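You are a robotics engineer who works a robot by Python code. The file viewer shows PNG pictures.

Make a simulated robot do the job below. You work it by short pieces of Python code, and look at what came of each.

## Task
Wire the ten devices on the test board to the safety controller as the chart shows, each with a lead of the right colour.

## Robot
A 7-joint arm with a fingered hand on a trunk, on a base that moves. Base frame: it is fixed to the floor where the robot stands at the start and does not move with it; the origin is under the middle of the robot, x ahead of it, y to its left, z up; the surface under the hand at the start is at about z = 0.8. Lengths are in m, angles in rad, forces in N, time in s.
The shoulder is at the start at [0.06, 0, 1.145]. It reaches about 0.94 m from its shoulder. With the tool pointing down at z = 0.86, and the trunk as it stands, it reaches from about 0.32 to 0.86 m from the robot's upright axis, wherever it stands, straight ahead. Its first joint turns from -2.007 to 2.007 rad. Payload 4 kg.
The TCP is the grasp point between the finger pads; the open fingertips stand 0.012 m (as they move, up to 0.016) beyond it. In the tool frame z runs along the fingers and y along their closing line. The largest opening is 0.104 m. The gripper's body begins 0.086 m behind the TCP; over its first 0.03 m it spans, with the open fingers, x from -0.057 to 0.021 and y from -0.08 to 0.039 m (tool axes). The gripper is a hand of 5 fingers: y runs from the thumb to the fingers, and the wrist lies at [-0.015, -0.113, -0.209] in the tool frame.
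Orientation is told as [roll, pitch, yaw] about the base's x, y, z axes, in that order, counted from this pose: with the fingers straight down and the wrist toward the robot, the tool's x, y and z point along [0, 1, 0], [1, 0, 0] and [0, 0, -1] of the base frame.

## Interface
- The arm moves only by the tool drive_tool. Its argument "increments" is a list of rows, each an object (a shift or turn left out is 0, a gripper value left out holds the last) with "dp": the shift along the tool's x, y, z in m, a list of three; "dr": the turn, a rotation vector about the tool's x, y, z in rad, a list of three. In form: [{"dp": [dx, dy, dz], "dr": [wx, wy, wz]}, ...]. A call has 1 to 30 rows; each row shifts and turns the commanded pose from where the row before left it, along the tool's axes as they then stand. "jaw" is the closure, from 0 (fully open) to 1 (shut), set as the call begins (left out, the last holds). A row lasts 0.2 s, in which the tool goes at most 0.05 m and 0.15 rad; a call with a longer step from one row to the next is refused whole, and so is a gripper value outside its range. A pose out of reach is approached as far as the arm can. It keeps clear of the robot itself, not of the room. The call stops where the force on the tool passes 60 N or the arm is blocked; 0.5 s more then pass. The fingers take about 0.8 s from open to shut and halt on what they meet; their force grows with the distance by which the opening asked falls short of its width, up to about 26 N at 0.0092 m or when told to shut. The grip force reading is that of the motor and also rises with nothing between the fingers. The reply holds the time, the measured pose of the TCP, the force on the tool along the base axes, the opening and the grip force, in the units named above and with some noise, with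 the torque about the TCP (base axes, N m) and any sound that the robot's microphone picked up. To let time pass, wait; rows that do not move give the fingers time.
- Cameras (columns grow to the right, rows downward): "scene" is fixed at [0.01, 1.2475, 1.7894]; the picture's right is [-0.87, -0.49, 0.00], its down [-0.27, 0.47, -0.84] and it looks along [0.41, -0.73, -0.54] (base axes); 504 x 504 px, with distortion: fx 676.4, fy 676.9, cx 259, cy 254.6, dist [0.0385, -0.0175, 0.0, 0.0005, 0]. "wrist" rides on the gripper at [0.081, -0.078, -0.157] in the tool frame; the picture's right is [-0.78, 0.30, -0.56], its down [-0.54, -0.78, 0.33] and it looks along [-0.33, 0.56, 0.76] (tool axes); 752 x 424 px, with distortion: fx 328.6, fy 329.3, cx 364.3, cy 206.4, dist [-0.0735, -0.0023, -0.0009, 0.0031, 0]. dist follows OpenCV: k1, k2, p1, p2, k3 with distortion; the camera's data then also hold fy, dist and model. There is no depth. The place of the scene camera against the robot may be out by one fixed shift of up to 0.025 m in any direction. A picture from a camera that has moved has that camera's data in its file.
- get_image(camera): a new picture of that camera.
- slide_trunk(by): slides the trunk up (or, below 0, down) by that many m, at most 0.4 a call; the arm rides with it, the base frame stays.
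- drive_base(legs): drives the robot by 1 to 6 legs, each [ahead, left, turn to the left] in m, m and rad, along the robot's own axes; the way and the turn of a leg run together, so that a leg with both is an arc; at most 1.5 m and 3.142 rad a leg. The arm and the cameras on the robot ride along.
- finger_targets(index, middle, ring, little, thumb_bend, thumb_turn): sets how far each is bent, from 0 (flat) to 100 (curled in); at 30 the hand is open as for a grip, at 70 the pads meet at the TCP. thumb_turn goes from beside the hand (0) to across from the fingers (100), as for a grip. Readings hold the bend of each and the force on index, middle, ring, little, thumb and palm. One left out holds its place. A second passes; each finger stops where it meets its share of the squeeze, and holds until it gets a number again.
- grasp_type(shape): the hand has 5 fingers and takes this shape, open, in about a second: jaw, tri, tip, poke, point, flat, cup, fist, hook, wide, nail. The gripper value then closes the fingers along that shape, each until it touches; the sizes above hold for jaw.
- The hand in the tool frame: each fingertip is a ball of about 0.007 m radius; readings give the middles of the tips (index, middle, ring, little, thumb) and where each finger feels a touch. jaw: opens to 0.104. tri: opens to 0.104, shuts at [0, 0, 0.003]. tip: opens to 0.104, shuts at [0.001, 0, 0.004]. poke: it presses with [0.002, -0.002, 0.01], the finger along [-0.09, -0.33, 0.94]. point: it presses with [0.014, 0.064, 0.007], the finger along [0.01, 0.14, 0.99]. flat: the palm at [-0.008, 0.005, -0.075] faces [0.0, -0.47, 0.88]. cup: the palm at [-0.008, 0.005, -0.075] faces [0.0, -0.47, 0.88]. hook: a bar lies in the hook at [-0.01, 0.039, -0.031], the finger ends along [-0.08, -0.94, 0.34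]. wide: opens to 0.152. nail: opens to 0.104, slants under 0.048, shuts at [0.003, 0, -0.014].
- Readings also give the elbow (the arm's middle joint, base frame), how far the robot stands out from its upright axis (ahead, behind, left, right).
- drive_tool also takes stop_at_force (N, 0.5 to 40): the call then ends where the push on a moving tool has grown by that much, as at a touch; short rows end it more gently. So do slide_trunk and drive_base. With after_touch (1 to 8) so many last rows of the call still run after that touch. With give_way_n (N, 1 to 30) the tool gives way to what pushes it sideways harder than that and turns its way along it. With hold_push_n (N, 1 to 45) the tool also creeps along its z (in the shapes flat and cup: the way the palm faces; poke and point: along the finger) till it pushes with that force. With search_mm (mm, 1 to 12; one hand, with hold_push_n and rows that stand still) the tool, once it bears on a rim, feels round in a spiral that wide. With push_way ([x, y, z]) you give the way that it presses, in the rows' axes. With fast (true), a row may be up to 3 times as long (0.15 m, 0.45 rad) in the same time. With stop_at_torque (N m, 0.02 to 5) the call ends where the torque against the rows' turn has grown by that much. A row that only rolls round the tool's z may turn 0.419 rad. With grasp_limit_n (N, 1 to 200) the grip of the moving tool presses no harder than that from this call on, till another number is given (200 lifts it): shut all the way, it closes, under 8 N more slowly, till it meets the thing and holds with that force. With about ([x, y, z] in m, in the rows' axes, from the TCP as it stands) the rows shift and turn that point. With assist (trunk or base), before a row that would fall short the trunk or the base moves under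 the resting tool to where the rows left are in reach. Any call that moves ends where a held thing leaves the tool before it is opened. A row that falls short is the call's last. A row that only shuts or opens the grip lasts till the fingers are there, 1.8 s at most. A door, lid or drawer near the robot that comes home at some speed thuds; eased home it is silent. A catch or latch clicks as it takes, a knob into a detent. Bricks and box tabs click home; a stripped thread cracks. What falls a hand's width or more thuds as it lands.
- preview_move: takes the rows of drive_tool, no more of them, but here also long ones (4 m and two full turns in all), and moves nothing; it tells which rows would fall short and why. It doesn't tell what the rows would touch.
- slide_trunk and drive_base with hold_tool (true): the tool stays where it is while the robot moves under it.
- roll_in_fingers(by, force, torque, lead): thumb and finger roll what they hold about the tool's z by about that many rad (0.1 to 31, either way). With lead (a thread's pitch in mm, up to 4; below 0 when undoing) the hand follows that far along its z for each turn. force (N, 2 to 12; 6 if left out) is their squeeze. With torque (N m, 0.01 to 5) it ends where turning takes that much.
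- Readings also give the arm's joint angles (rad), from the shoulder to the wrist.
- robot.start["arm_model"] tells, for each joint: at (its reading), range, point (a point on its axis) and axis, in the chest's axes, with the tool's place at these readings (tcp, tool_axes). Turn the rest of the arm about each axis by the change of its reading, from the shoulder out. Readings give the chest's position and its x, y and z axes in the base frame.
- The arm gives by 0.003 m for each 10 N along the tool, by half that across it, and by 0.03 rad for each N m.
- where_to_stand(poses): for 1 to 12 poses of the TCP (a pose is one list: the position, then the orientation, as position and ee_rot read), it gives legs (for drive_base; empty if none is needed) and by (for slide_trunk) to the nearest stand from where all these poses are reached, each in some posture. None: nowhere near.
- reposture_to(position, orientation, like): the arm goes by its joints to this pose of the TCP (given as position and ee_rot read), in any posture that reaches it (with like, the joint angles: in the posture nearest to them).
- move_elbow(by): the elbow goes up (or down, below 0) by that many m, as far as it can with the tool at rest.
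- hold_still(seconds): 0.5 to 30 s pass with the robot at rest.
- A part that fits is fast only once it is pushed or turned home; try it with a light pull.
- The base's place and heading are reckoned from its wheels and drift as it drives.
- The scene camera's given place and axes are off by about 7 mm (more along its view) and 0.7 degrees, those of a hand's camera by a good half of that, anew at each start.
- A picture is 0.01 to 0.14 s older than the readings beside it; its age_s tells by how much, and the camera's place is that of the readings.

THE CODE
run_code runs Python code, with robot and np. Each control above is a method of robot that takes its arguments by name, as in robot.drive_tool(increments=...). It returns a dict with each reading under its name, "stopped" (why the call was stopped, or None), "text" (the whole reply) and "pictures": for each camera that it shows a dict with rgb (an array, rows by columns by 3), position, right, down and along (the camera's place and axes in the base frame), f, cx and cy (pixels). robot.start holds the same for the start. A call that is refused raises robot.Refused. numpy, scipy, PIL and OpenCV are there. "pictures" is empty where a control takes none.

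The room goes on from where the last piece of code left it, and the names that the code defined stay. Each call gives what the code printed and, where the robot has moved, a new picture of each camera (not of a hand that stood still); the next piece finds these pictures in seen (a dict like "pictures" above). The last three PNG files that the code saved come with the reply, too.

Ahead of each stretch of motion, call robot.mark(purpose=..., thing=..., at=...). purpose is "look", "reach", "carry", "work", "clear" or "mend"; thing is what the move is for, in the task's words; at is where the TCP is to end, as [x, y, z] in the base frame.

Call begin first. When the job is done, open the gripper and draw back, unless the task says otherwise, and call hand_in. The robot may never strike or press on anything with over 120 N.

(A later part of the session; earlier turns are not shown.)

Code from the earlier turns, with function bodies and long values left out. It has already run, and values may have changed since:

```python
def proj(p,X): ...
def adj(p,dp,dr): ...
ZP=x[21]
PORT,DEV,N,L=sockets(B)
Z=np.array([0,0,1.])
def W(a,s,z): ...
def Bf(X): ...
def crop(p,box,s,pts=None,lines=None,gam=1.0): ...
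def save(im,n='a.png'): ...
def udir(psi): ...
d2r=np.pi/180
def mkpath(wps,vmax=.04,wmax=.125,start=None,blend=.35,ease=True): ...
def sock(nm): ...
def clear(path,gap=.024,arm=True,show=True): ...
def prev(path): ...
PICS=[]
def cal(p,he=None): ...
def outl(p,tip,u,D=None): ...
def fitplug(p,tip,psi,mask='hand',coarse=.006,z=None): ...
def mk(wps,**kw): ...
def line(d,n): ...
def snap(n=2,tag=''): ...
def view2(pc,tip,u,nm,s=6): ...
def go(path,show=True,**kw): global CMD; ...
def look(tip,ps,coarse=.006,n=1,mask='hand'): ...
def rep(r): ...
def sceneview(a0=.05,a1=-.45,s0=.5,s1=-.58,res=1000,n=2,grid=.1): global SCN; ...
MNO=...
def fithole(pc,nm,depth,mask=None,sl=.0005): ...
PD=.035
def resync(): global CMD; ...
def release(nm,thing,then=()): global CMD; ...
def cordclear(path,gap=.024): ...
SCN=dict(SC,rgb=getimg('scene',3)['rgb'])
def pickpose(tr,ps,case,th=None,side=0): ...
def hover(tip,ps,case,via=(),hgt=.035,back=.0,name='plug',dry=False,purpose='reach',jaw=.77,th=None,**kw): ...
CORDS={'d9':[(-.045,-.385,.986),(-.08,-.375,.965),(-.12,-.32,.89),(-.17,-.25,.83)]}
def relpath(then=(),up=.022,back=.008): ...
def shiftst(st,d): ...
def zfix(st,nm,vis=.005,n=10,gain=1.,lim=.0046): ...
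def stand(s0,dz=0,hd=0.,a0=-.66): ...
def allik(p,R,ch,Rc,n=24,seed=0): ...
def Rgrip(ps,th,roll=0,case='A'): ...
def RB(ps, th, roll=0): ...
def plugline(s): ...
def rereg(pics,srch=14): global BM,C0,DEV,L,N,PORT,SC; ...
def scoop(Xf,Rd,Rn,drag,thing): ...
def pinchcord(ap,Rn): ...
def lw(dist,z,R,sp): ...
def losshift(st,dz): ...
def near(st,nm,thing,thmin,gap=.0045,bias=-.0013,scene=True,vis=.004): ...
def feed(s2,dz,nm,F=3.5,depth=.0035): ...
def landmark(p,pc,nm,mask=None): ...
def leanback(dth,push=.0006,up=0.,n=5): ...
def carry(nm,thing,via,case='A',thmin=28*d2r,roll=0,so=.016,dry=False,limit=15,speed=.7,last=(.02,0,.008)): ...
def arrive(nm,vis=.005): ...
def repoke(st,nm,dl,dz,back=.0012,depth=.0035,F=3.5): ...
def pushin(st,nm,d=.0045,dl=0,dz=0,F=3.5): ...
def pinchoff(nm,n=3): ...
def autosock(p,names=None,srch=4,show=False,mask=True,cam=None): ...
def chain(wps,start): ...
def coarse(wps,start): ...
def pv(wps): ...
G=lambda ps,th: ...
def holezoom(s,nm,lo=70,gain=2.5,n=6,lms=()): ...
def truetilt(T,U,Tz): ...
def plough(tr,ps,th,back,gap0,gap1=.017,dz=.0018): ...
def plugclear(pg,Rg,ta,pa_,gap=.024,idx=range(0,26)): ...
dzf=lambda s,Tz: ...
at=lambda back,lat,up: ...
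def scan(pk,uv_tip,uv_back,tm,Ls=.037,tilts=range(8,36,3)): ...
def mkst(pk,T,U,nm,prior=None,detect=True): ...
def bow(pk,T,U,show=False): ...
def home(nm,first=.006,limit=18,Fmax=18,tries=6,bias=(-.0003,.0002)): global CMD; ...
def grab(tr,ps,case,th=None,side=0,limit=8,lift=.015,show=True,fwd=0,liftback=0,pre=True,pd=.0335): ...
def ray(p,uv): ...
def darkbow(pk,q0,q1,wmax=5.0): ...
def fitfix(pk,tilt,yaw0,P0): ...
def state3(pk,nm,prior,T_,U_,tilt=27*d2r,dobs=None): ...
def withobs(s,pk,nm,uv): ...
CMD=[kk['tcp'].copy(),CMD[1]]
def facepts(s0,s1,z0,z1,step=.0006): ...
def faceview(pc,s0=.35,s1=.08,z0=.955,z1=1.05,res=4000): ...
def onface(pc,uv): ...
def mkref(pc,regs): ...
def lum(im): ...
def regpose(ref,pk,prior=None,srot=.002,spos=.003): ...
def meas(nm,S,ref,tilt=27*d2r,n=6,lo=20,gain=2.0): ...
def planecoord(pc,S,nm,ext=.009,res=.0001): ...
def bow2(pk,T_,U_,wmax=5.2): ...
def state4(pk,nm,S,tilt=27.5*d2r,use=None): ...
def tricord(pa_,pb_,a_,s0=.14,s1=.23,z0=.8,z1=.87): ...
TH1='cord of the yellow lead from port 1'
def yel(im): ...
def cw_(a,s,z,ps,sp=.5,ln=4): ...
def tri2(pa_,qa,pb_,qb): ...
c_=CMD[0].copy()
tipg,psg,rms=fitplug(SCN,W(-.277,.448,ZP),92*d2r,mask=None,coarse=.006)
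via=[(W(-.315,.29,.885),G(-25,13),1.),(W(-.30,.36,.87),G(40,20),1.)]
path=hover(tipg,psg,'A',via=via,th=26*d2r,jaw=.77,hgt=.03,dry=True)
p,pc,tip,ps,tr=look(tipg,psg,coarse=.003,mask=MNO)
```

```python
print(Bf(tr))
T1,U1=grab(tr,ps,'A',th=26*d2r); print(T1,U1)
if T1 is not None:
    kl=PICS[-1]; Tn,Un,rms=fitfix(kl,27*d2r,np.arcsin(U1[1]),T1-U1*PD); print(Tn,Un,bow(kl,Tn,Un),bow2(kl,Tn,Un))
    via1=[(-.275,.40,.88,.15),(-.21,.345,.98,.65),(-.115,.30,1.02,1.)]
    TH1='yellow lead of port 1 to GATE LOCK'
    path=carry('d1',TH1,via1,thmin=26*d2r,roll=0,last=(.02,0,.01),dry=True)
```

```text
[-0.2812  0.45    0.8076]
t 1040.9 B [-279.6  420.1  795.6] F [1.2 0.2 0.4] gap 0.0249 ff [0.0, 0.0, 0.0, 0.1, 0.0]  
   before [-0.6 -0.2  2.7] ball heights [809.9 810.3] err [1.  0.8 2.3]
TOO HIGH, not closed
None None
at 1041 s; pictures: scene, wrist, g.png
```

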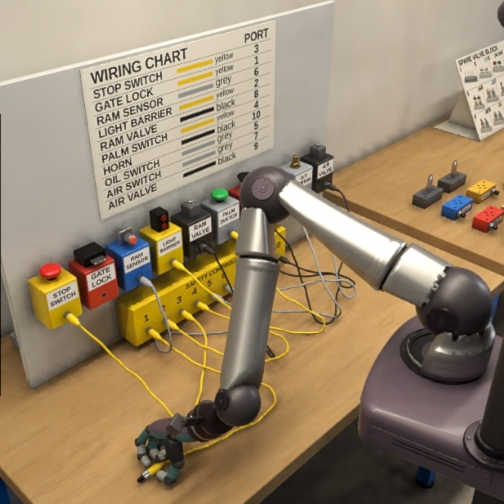

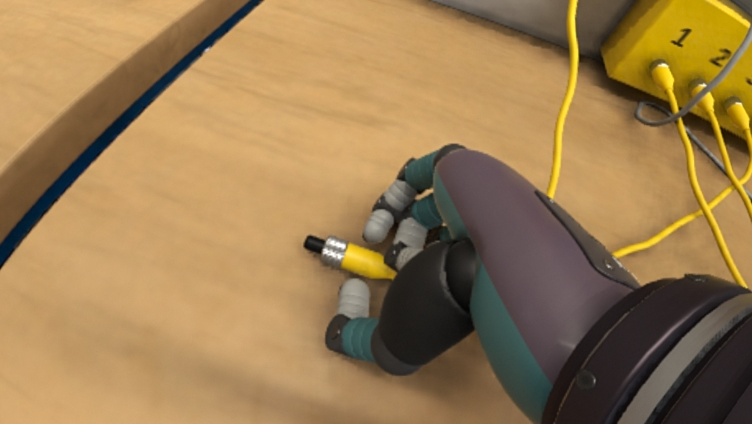

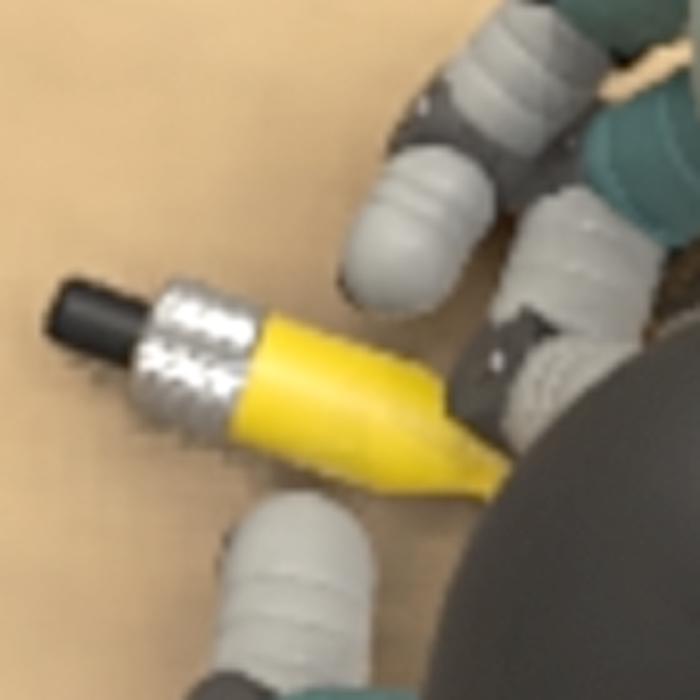

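```python
T1,U1=grab(tr,ps,'A',th=26*d2r,pre=False); print(T1,U1)
if T1 is not None:
    kl=PICS[-1]; Tn,Un,rms=fitfix(kl,27*d2r,np.arcsin(U1[1]),T1-U1*PD); print(Tn,Un,bow(kl,Tn,Un),bow2(kl,Tn,Un))
    via1=[(-.275,.40,.88,.15),(-.21,.345,.98,.65),(-.115,.30,1.02,1.)]
    TH1='yellow lead of port 1 to GATE LOCK'
    path=carry('d1',TH1,via1,thmin=26*d2r,roll=0,last=(.02,0,.01),dry=True)
```

```text
t 1042.2 B [-280.5  419.   794.1] F [-0.1  0.2  0.2] gap 0.0249 ff [0.2, 0.4, 0.1, 0.0, 0.1]  touch [(1, [-12.2, 1.8, -23.8])] STOP stopped in row 3: the force on the tool changed by as much as was aske
   before [1.  0.8 2.3] ball heights [808.9 809.3] err [0.6 0.2 1.4]
t 1043.1 B [-280.5  419.1  794.3] F [0.  0.1 0.7] gap 0.0121 ff [1.0, 0.1, 0.2, 0.0, 1.0]  touch [(0, [2.8, 6.1, -13.9]), (4, [3.1, -8.6, -15.2])] 
      tips [  3.3  12.3 -12.7   2.2 -16.8 -15.7]
t 1044.4 B [-279.8  418.7  808.6] F [-0.5 -0.8  0. ] gap 0.0093 ff [5.5, 0.0, 0.0, 0.1, 5.4]  touch [(0, [2.2, 7.5, -13.3]), (4, [2.9, -7.5, -14.4])] 
      tips [  2.8  11.1 -13.2   2.9 -14.1 -14.8]
in hand: pin [  1.5  -1.2 -14.5] yaw -4.4 tilt 22.9 rms 8.9
   fit [33.6 -3.9 -1. ] grip 33.7 expected Tz 1.1
[ 0.033  -0.0029  0.0011] [ 0.8931 -0.0472  0.4475]
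[ 0.0323 -0.0028  0.001 ] [ 0.89   -0.0467  0.4535] (np.float64(-0.1), np.float64(-2.8), 0.097) (np.float64(16.2), np.float64(nan))
rows 27 near(d,row,sphere/52): {'dev': (0.015, 27, 0), 'table': (0.014, 0, 7)} ik 0.0 q [-0.26  1.06  0.29  1.04  2.11 -1.42 -0.32]
   cords {}
preview: every row is in reach
fingertips at the last pose, as now bent (base frame): [[0.753, 0.459, 0.986], [0.729, 0.481, 1.021], [0.713, 0.489, 1.019], [0.7, 0.493, 1.018], [0.76, 0.483, 0.988]]
at 1044 s; pictures: scene, wrist, g.png
```

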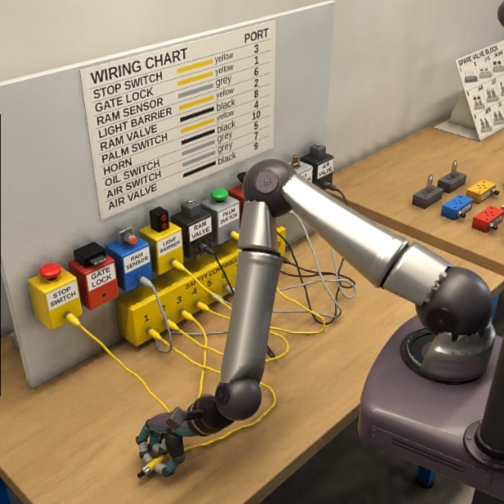

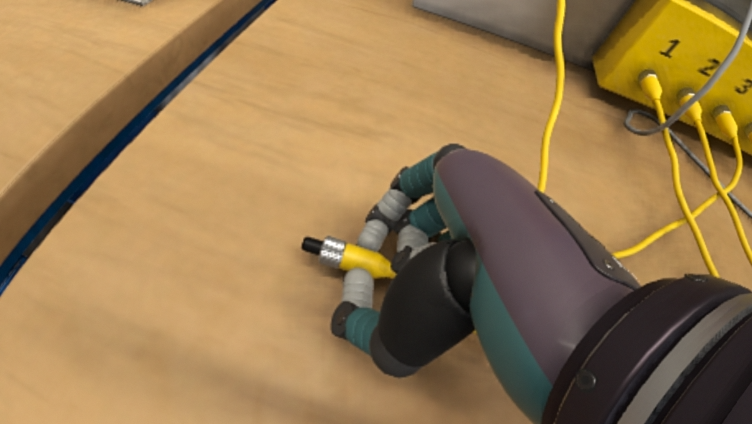

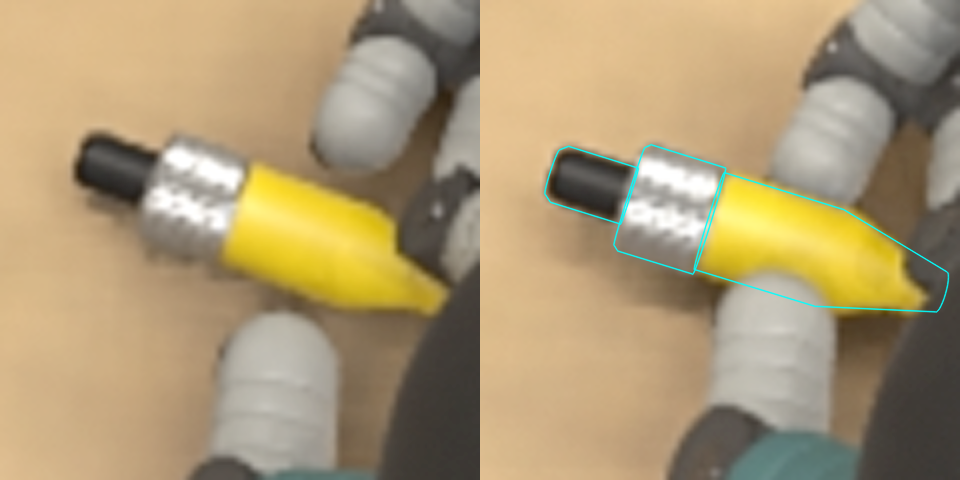

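```python
r=carry('d1',TH1,via1,thmin=26*d2r,roll=0,last=(.02,0,.01),limit=13)
st,s1=arrive('d1')
kl=st['p']; s1=state4(kl,'d1',dict(st,T=Tn,U=Un),tilt=27*d2r)
```

```text
rows 27 near(d,row,sphere/52): {'dev': (0.015, 27, 0), 'table': (0.014, 0, 7)} ik 0.0 q [-0.26  1.06  0.29  1.04  2.11 -1.42 -0.32]
   cords {}
t 1050.5 B [-46.5 299.1 973.3] F [0.5 0.  0. ] gap 0.0093 ff [5.9, 0.1, 0.1, 0.0, 5.8]  touch [(0, [2.8, 6.3, -14.1]), (4, [2.3, -8.7, -14.6])] 
      tips [  4.2  10.8 -14.    2.9 -14.1 -14.8]
in hand: pin [  2.   -0.6 -14.7] yaw -3.3 tilt 25.4 rms 14.8 | tip-socket [-15.8  -0.7   0.9] dir [0.999 0.014 0.029] ['d1'] cam off [ 0.7 -0.9  0.6]
scene: shift -3.9 tip-socket [-15.1  -2.5  -3.1] rms [11.1 11.  11.1 11.3]
T [33.  -2.2  1. ] yaw -2.8 bow (np.float64(-8.4), np.float64(-2.9), 0.054) (np.float64(1.7), np.float64(2.5)) obs {'d1': array([274.9299, 234.2447])} tcp [-46.4 298.5 971.3] tcp-CMD [ 0.1 -0.6 -2. ]
tip-socket [-15.9  -1.   -0. ] cam off [ 0.7 -0.9  0.6] [-0.05 -0.02  0.  ]
dir [1.    0.006 0.001]
at 1051 s; pictures: scene, wrist, h.png, a.png
```

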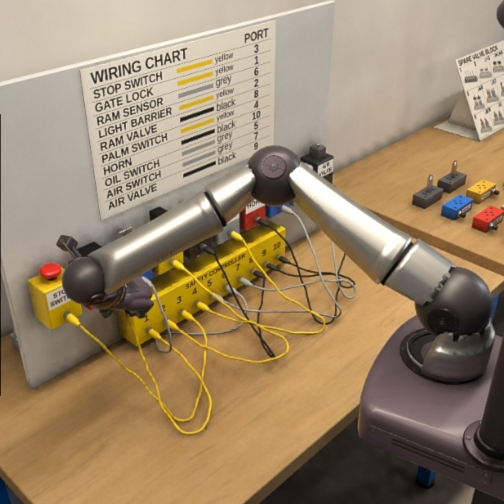

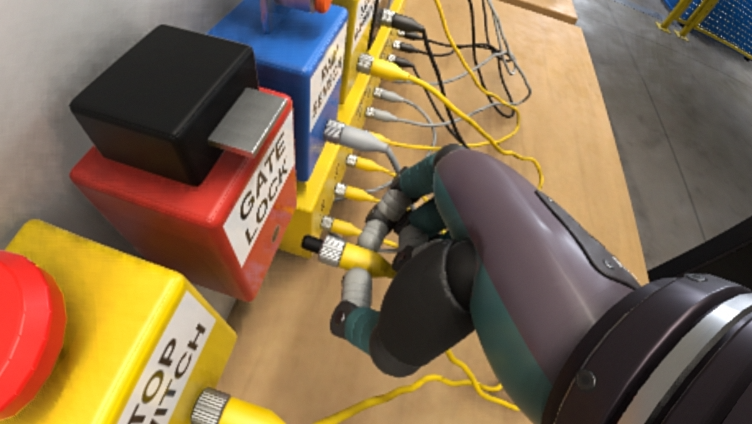

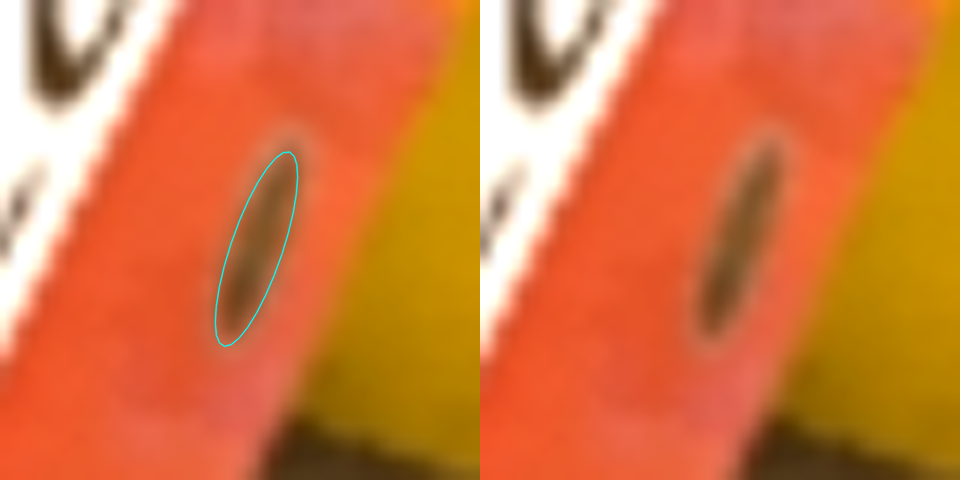

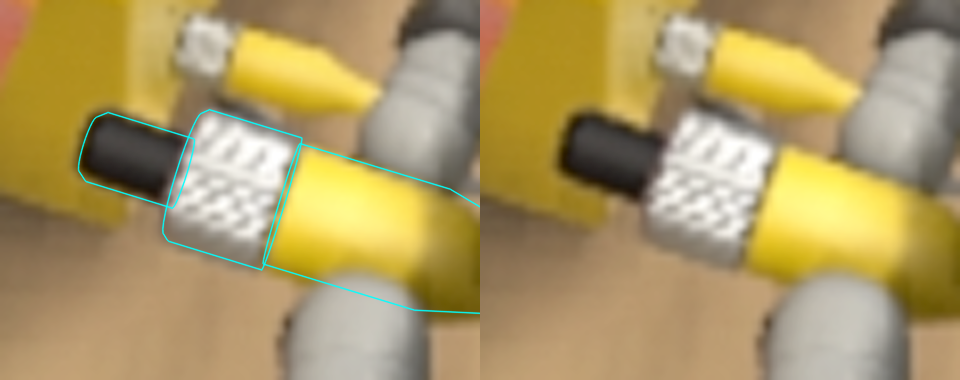

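```python
for l_ in ('d0','d2','d3'): print(l_,landmark(kl,s1['pc'],l_))
d=N*.0128+L*.0007-Z*.0003
robot.mark(purpose='work',thing=TH1,at=[float(v) for v in CMD[0]+d+N*.0138])
path=line(d,5); r=go(path+[path[-1]]*3)
s2=state4(snap(6,'near'),'d1',s1,tilt=27*d2r)
for l_ in ('d0','d2','d3'): print(l_,landmark(s2['p'],s2['pc'],l_))
```

```text
d0 (array([-0.0012, -0.0005, -0.0141]), np.float64(7.850773876267602))
d2 (array([-0.0002, -0.0011, -0.0521]), np.float64(9.735425020320013))
d3 (array([-0.0003, -0.0002,  0.0154]), np.float64(12.323210924901586))
t 1052.2 B [-34.9 298.6 972.6] F [ 0.1  0.2 -0.3] gap 0.0093 ff [5.8, 0.0, 0.0, 0.0, 5.9]  touch [(0, [3.6, 6.2, -13.6]), (4, [2.9, -8.5, -14.7])] 
    d1 channel fit [296.19 241.89] 0.96 0.89
T [32.9 -1.9  1.2] yaw -1.6 bow (np.float64(-8.4), np.float64(-3.4), 0.058) (np.float64(2.3), np.float64(3.7)) obs {'d1': array([296.1905, 241.8948])} tcp [-34.  299.1 972.8] tcp-CMD [-0.3 -0.7 -0.2]
tip-socket [-3.8 -1.   1.4] cam off [ 0.6 -1.1  0.6] [-0.07  0.   -0.01]
dir [ 1.    -0.016  0.003]
d0 (array([-0.0011, -0.0001, -0.0032]), np.float64(7.375303199709616))
d2 (array([-0.0004, -0.0013, -0.06  ]), np.float64(9.521890094815564))
d3 (array([-0.0007, -0.0011, -0.007 ]), np.float64(11.37256833673761))
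at 1052 s; pictures: scene, wrist, h.png, a.png
```

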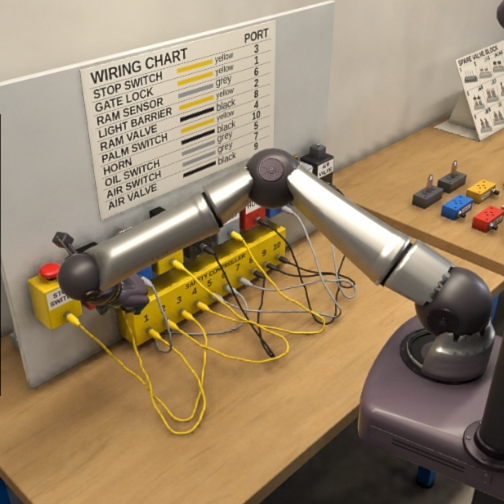

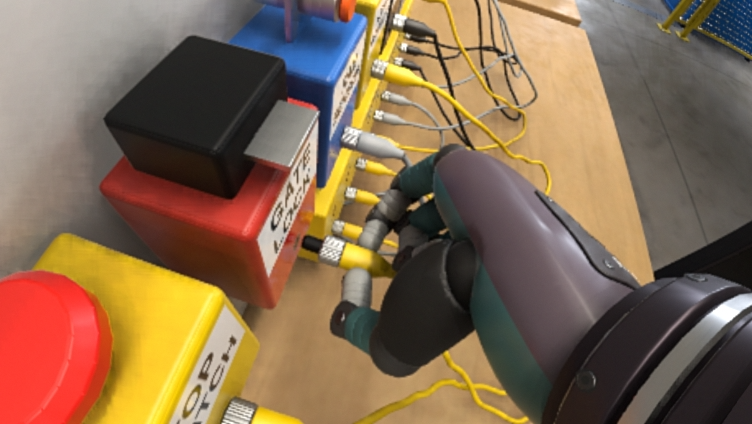

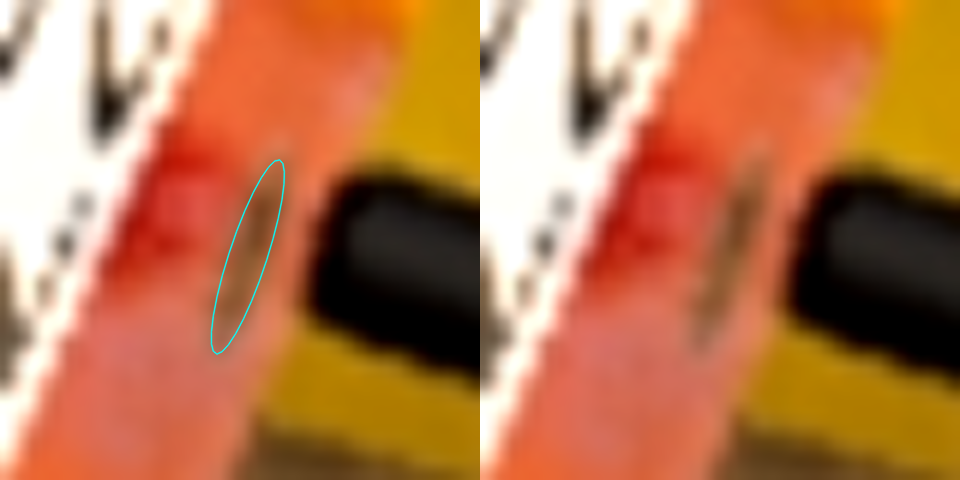

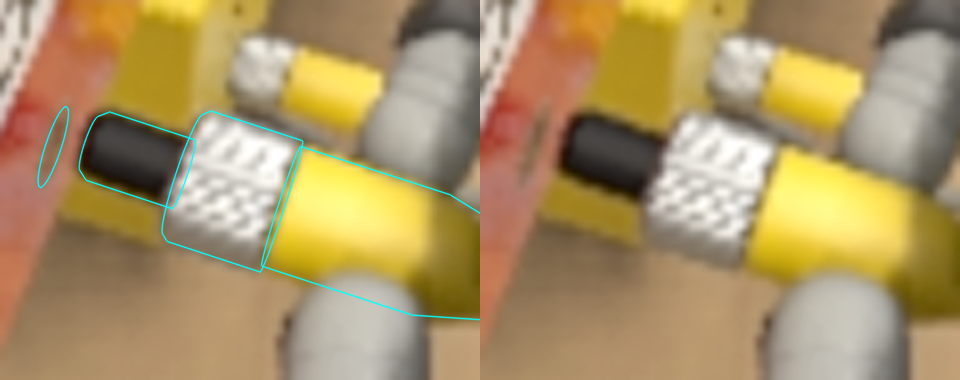

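```python
path=line(N*.0012+L*.0015-Z*.0001,2); r=go(path+[path[-1]]*3)
s3=state4(snap(6,'near'),'d1',s2,tilt=27*d2r); print(proj(s3['pc'],sock('d1'))[0])
for l_ in ('d0','d2','d3'): print(l_,landmark(s3['p'],s3['pc'],l_))
```

```text
t 1053.3 B [-34.2 300.3 972.7] F [ 0.1  0.6 -0.4] gap 0.0093 ff [5.9, 0.0, 0.0, 0.1, 5.9]  touch [(0, [2.6, 6.2, -13.9]), (4, [4.0, -8.3, -15.1])] 
    d1 channel fit [304.09 241.19] 1.0 0.48
T [32.9 -2.   1.2] yaw -1.6 bow (np.float64(-8.5), np.float64(-3.4), 0.056) (np.float64(1.4), np.float64(3.1)) obs {} tcp [-32.9 300.6 974. ] tcp-CMD [-0.4 -0.7  1.1]
no hole; tip-socket [-2.6  0.5  2.6]
dir [ 1.    -0.017  0.002]
[299.2321 241.1721]
d0 (array([-0.0005,  0.0002, -0.0038]), np.float64(7.746662614097665))
d2 (array([-0.0008, -0.0018, -0.052 ]), np.float64(10.346176973137554))
d3 (array([-0.0002, -0.0027, -0.0132]), np.float64(11.635071462362014))
at 1053 s; pictures: scene, wrist, h.png, a.png
```

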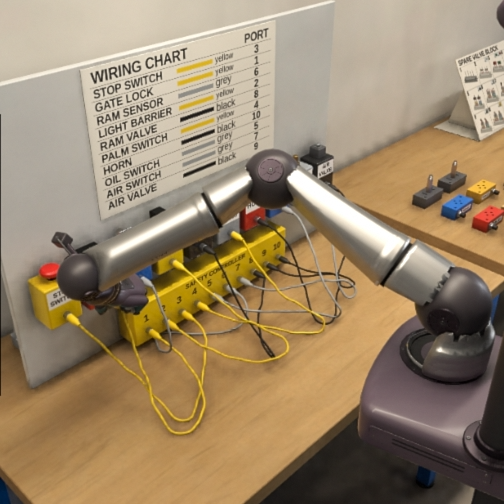

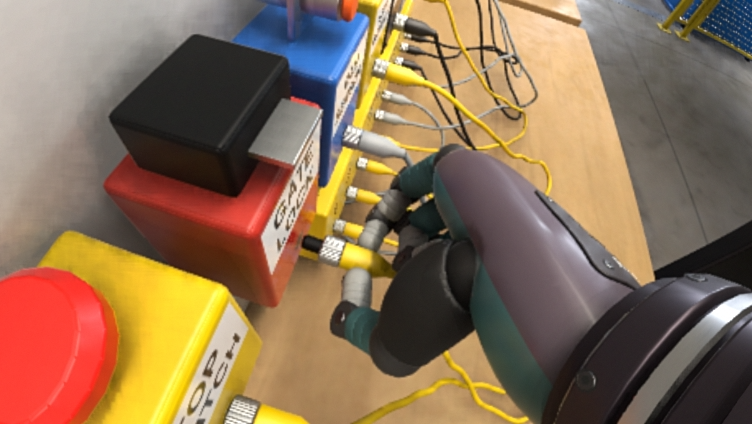

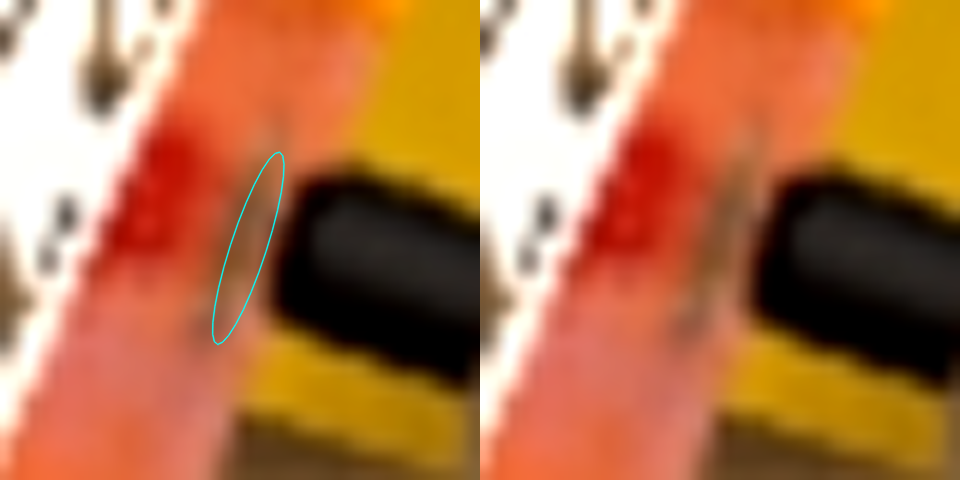

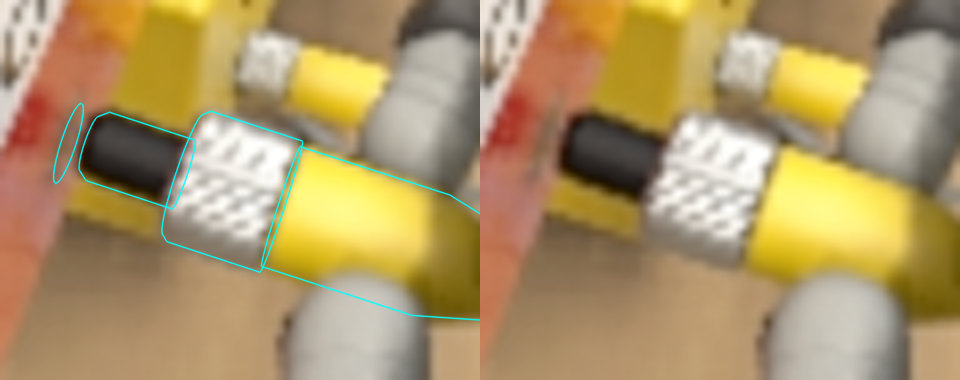

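```python
p0=CMD[0]-Z*.0003+L*.0003
path=[tuple(CMD),(p0+N*.0005,CMD[1])]+[(p0+N*(.0005+.001*k_),CMD[1]) for k_ in range(1,7)]; r=go(path+[path[-1]]*2,stop_at_force=3.5)
k=snap(4,'push'); c0=adj(cal(k),*s2['off']); t3,u3,v=fithole(c0,'d1',.003); save(view2(c0,t3,u3,'d1',6),'a.png')
pp,q=holezoom(s2,'d1',lo=10,gain=1.5)
```

```text
t 1055.6 B [-26.4 300.1 972.8] F [-2.8 -0.  -0.3] gap 0.0093 ff [10.7, 0.0, 0.1, 0.0, 10.2]  touch [(0, [2.7, 8.3, -14.0]), (4, [3.2, -8.4, -15.3])] 
depth 3.4  side 1.0  yaw 3.0 pitch 3.5 rms 16.6
q [310.9979 241.8856]
at 1056 s; pictures: scene, wrist, a.png, h.png
```

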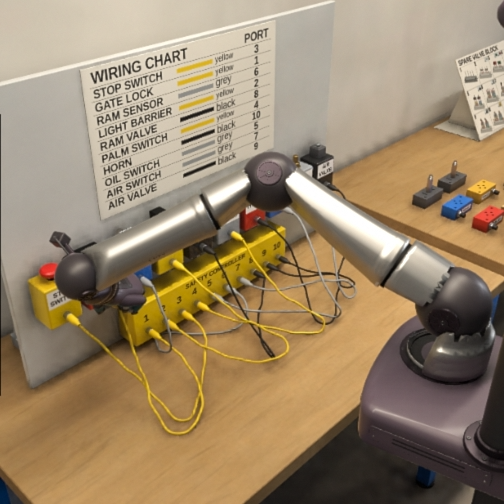

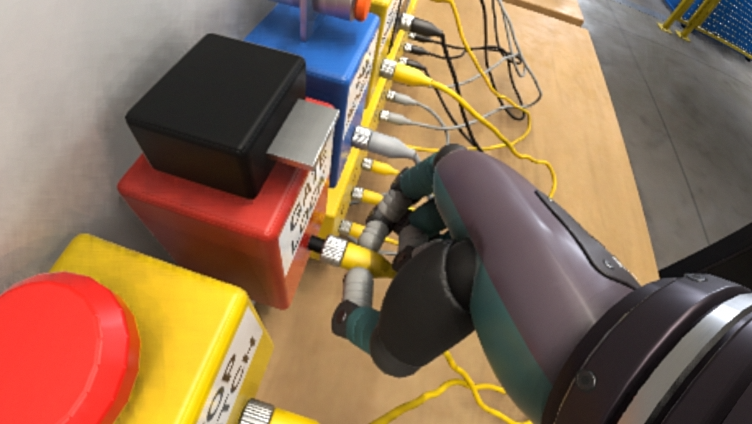

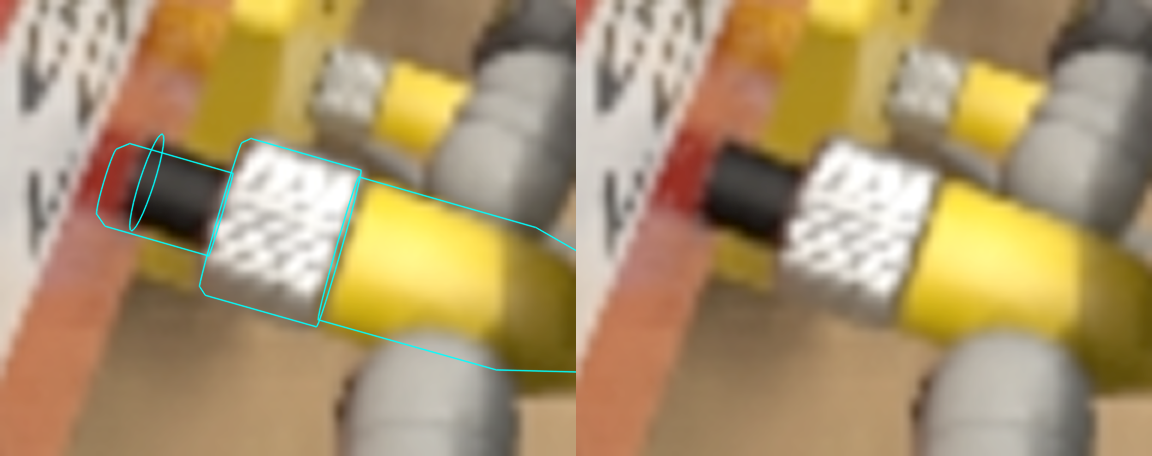

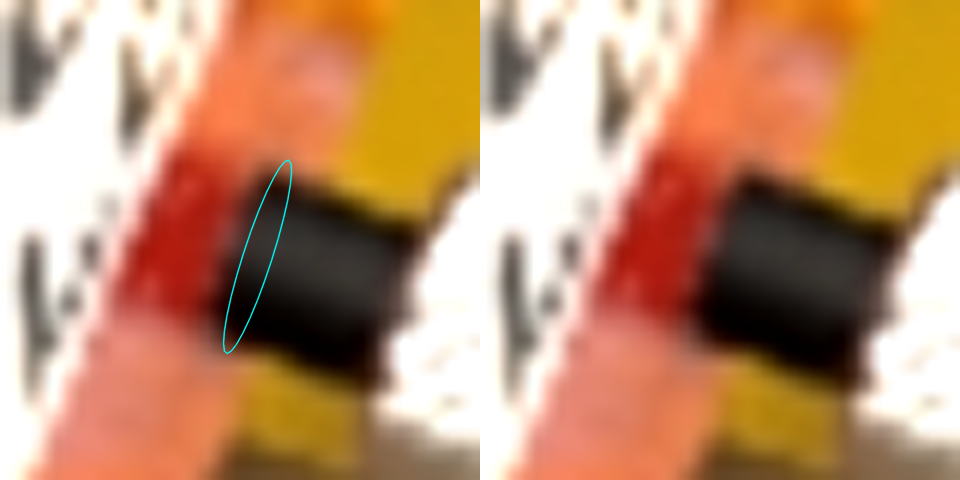

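```python
ok=home('d1',first=.008,limit=15,bias=(.0007,.0002)); print(ok)
k=snap(4,'home'); save(crop(k,(285,205,405,305),7,gam=.8),'a.png')
```

```text
pinch-socket [-31.4   3.2   0.8]
  push t 1057.1 pinch [-27.6   1.7   0.3] F [-10.8  -0.7   0.1] ff [14.7, 0.1] 13.8 x 0.0025 0.0014 cam -2.4  
  push t 1058.2 pinch [-22.1  -0.5  -0.2] F [-10.8   0.7   0.2] ff [14.8, 0.1] 15.0 x 0.0025 0.0014 cam 2.1  SNAP
True
at 1058 s; pictures: scene, wrist, a.png
```

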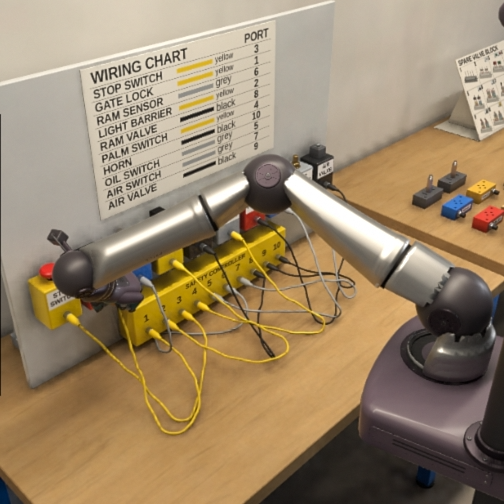

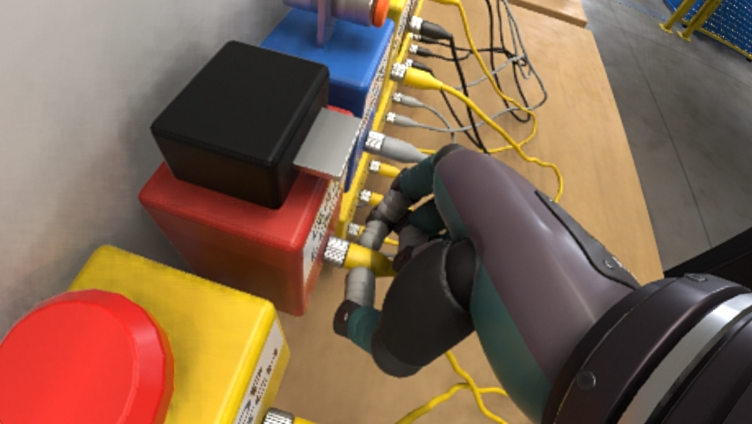

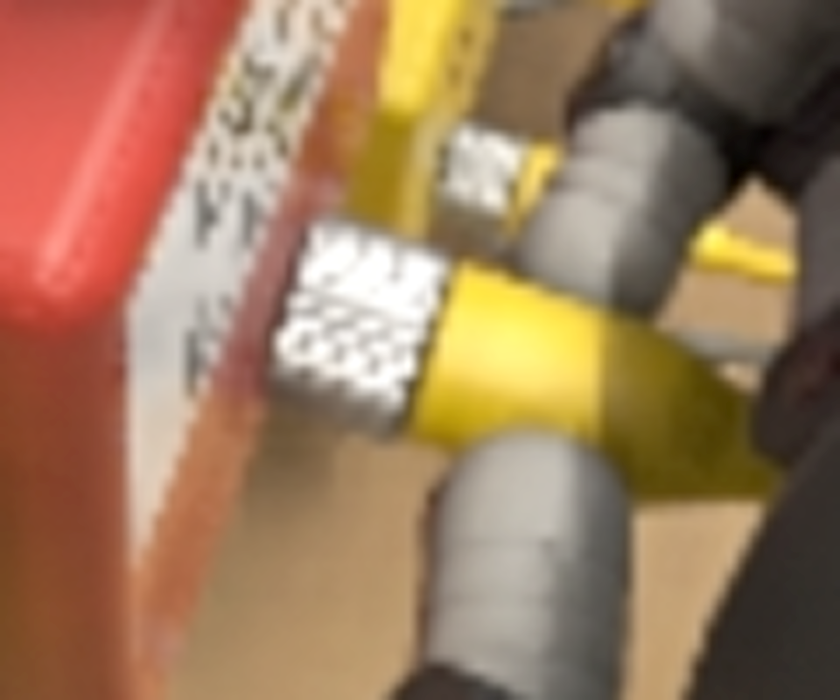

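```python
khome=k
r=release('d1',TH1,then=[(W(-.075,.302,1.025),CMD[1],.6)])
kr=snap(6,'rel'); save(crop(kr,(170,0,470,300),3),'a.png')
save(crop(khome,(340,0,500,160),6,gam=.8),'g.png')
```

```text
unloaded F [-1.7  0.3 -0.4]
t 1062.1 B [ -76.7  300.3 1025.6] F [ 0.6 -0.2  0.2] gap 0.0251 ff [0.0, 0.0, 0.0, 0.0, 0.0]
at 1062 s; pictures: scene, wrist, a.png, g.png
```

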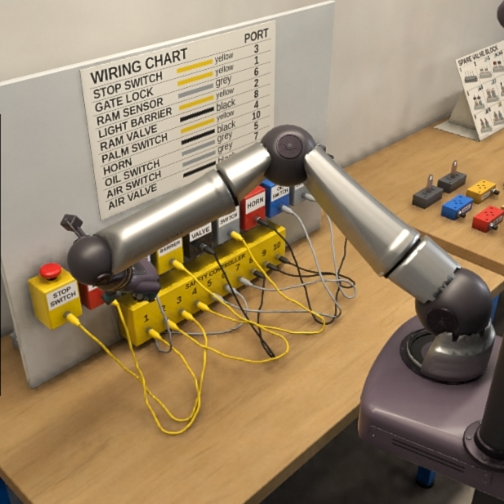

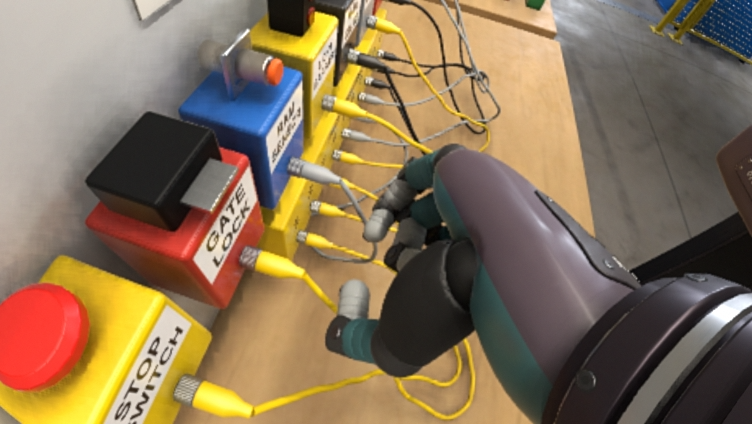

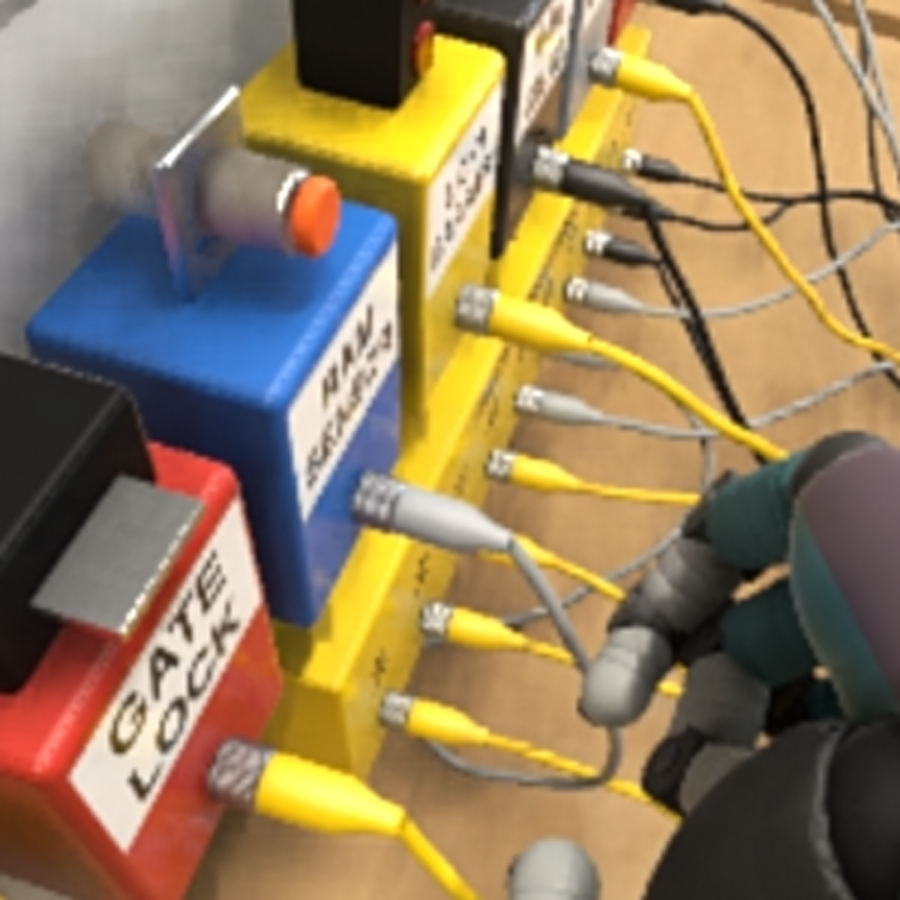

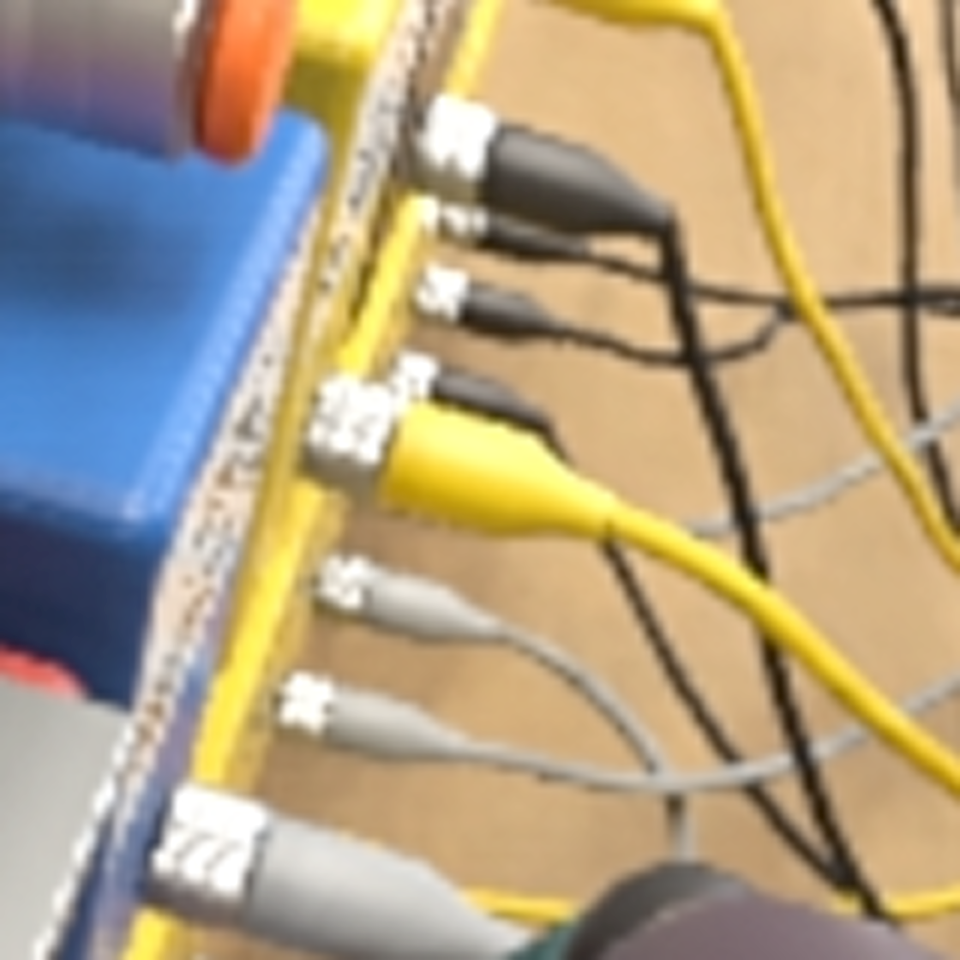

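```python
for pk,nm_ in[(kr,'rel'),(khome,'home')]:
    c0=adj(cal(pk),*s2['off']); out={}
    for nm in ['d%d'%i for i in range(7)]+['p%d'%i for i in range(1,11)]:
        q=proj(c0,sock(nm)-N*.02)[0]
        if not(10<q[0]<740 and 10<q[1]<414): continue
        try:
            v,rms=landmark(pk,c0,nm,mask=MNO if nm_=='rel' else None); out[nm]=(round(v[0]*1000,1),round(v[1]*1000,1),round(rms,1))
        except Exception as e: out[nm]=str(e)[:20]
    print(nm_,{k_:tuple(float(x) for x in v_) if not isinstance(v_,str) else v_ for k_,v_ in out.items()})
sceneview(n=8)
save(crop(SCN,(200,140,370,310),6,gam=.9),'g.png')
pv([(W(-.17,.22,1.08),G(0,22)),(W(-.20,.05,1.10),G(10,20))])
```

```text
rel {'d0': (-0.2, -0.6, 9.9), 'd1': (0.3, -2.6, 11.5), 'd2': (0.2, -2.7, 9.4), 'd3': (0.0, -4.3, 12.6), 'd4': (0.3, -5.9, 9.7), 'd5': (-1.1, -6.7, 10.3), 'p1': (0.5, -3.7, 8.5), 'p2': (-0.3, -4.3, 9.8), 'p3': (-13.6, -14.1, 11.8), 'p4': (-0.1, -6.6, 7.0), 'p5': (-2.4, -4.9, 5.6), 'p6': (-0.1, 0.7, 8.2), 'p7': (0.0, -7.2, 5.0), 'p8': (1.0, -6.3, 7.0), 'p9': (-0.1, -16.4, 8.9), 'p10': (0.3, -4.9, 7.4)}
home {'d1': (1.4, 2.7, 14.6), 'd2': (-0.8, -2.8, 9.5), 'd3': (0.3, -4.3, 11.7), 'd4': (0.2, -5.3, 8.1), 'p1': (1.8, 4.5, 8.3), 'p2': (-0.6, -7.5, 9.2), 'p3': (1.7, -0.5, 13.7), 'p4': (-5.1, -5.4, 5.4), 'p5': (0.7, -5.3, 5.0), 'p6': (0.7, -5.2, 5.1), 'p7': (3.8, -8.2, 6.4), 'p8': (-12.8, -7.2, 9.7), 'p9': (0.6, -6.4, 5.9), 'p10': (0.6, 6.0, 7.8)}
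preview: every row is in reach
fingertips at the last pose, as now bent (base frame): [[0.546, 0.248, 1.114], [0.526, 0.274, 1.141], [0.509, 0.278, 1.144], [0.495, 0.281, 1.146], [0.549, 0.288, 1.115]]
at 1062 s; pictures: scene, wrist, g.png
```

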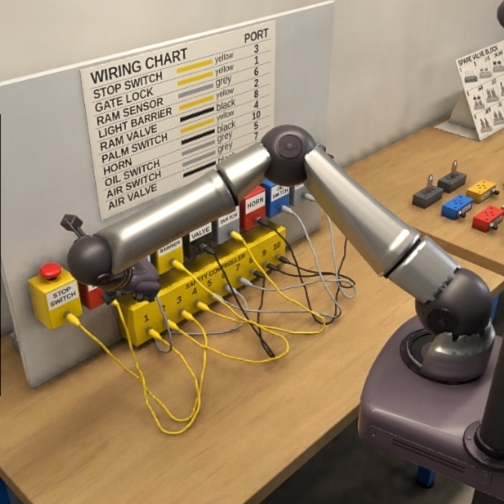

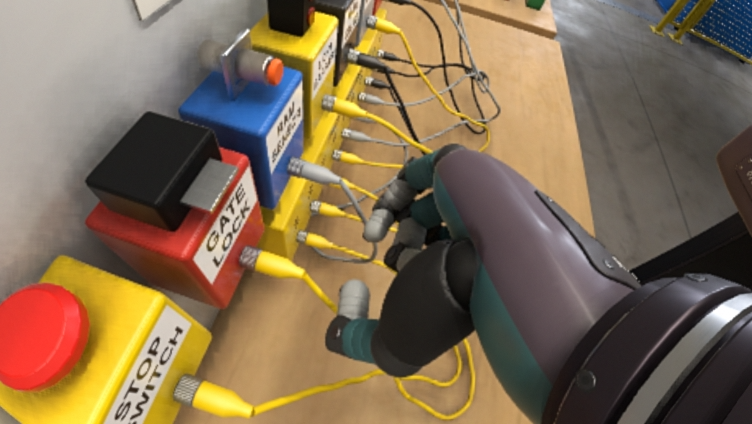

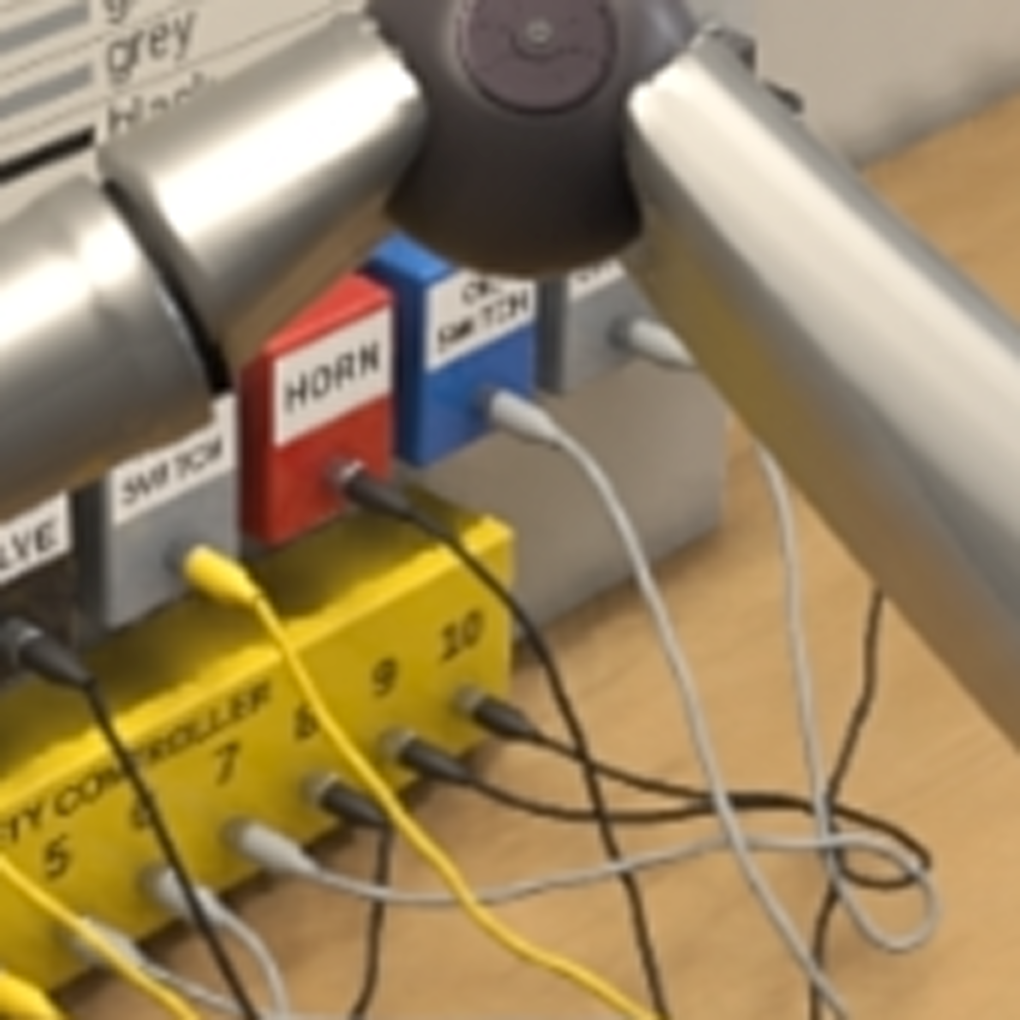

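```python
path=mk([(W(-.16,.25,1.08),G(0,25),.9),(W(-.19,.05,1.10),G(0,25),1.),(W(-.185,-.11,1.075),G(5,25),.9)])
clear(path,.1); cordclear(path,.1); prev(path)
robot.mark(purpose='clear',thing='test board with all ten leads plugged in',at=[float(v) for v in path[-1][0]])
r=go(path+[path[-1]],jaw=0); rep(r)
kf=snap(8,'final'); cf=cal(kf)
q=proj(cf,np.array([sock(n_) for n_ in('d5','d9','p6','p10')])); print(q)
x0,y0=int(q[:,0].min()-40),int(max(0,q[:,1].min()-40)); save(crop(kf,(x0,y0,x0+260,y0+260),4,gam=.8),'g.png')
```

```text
rows 15 near(d,row,sphere/52): {} ik 0.0 q [ 0.44  0.15  0.02  2.16  1.97 -0.57 -0.74]
   cords {}
preview: every row is in reach
fingertips at the last pose, as now bent (base frame): [[0.516, 0.09, 1.088], [0.497, 0.118, 1.114], [0.48, 0.124, 1.115], [0.466, 0.128, 1.115], [0.523, 0.13, 1.089]]
t 1066.4 B [-183.  -108.2 1075.2] F [-0.3  0.3 -0.1] gap 0.0993 ff [0.1, 0.0, 0.1, 0.0, 0.0]  
      tips [  0.9  59.1   2.9   0.  -59.7   2. ]
[[ 91.7651 274.6735]
 [300.6419  53.456 ]
 [143.4504 334.169 ]
 [235.2895 210.4638]]
at 1066 s; pictures: scene, wrist, g.png
```

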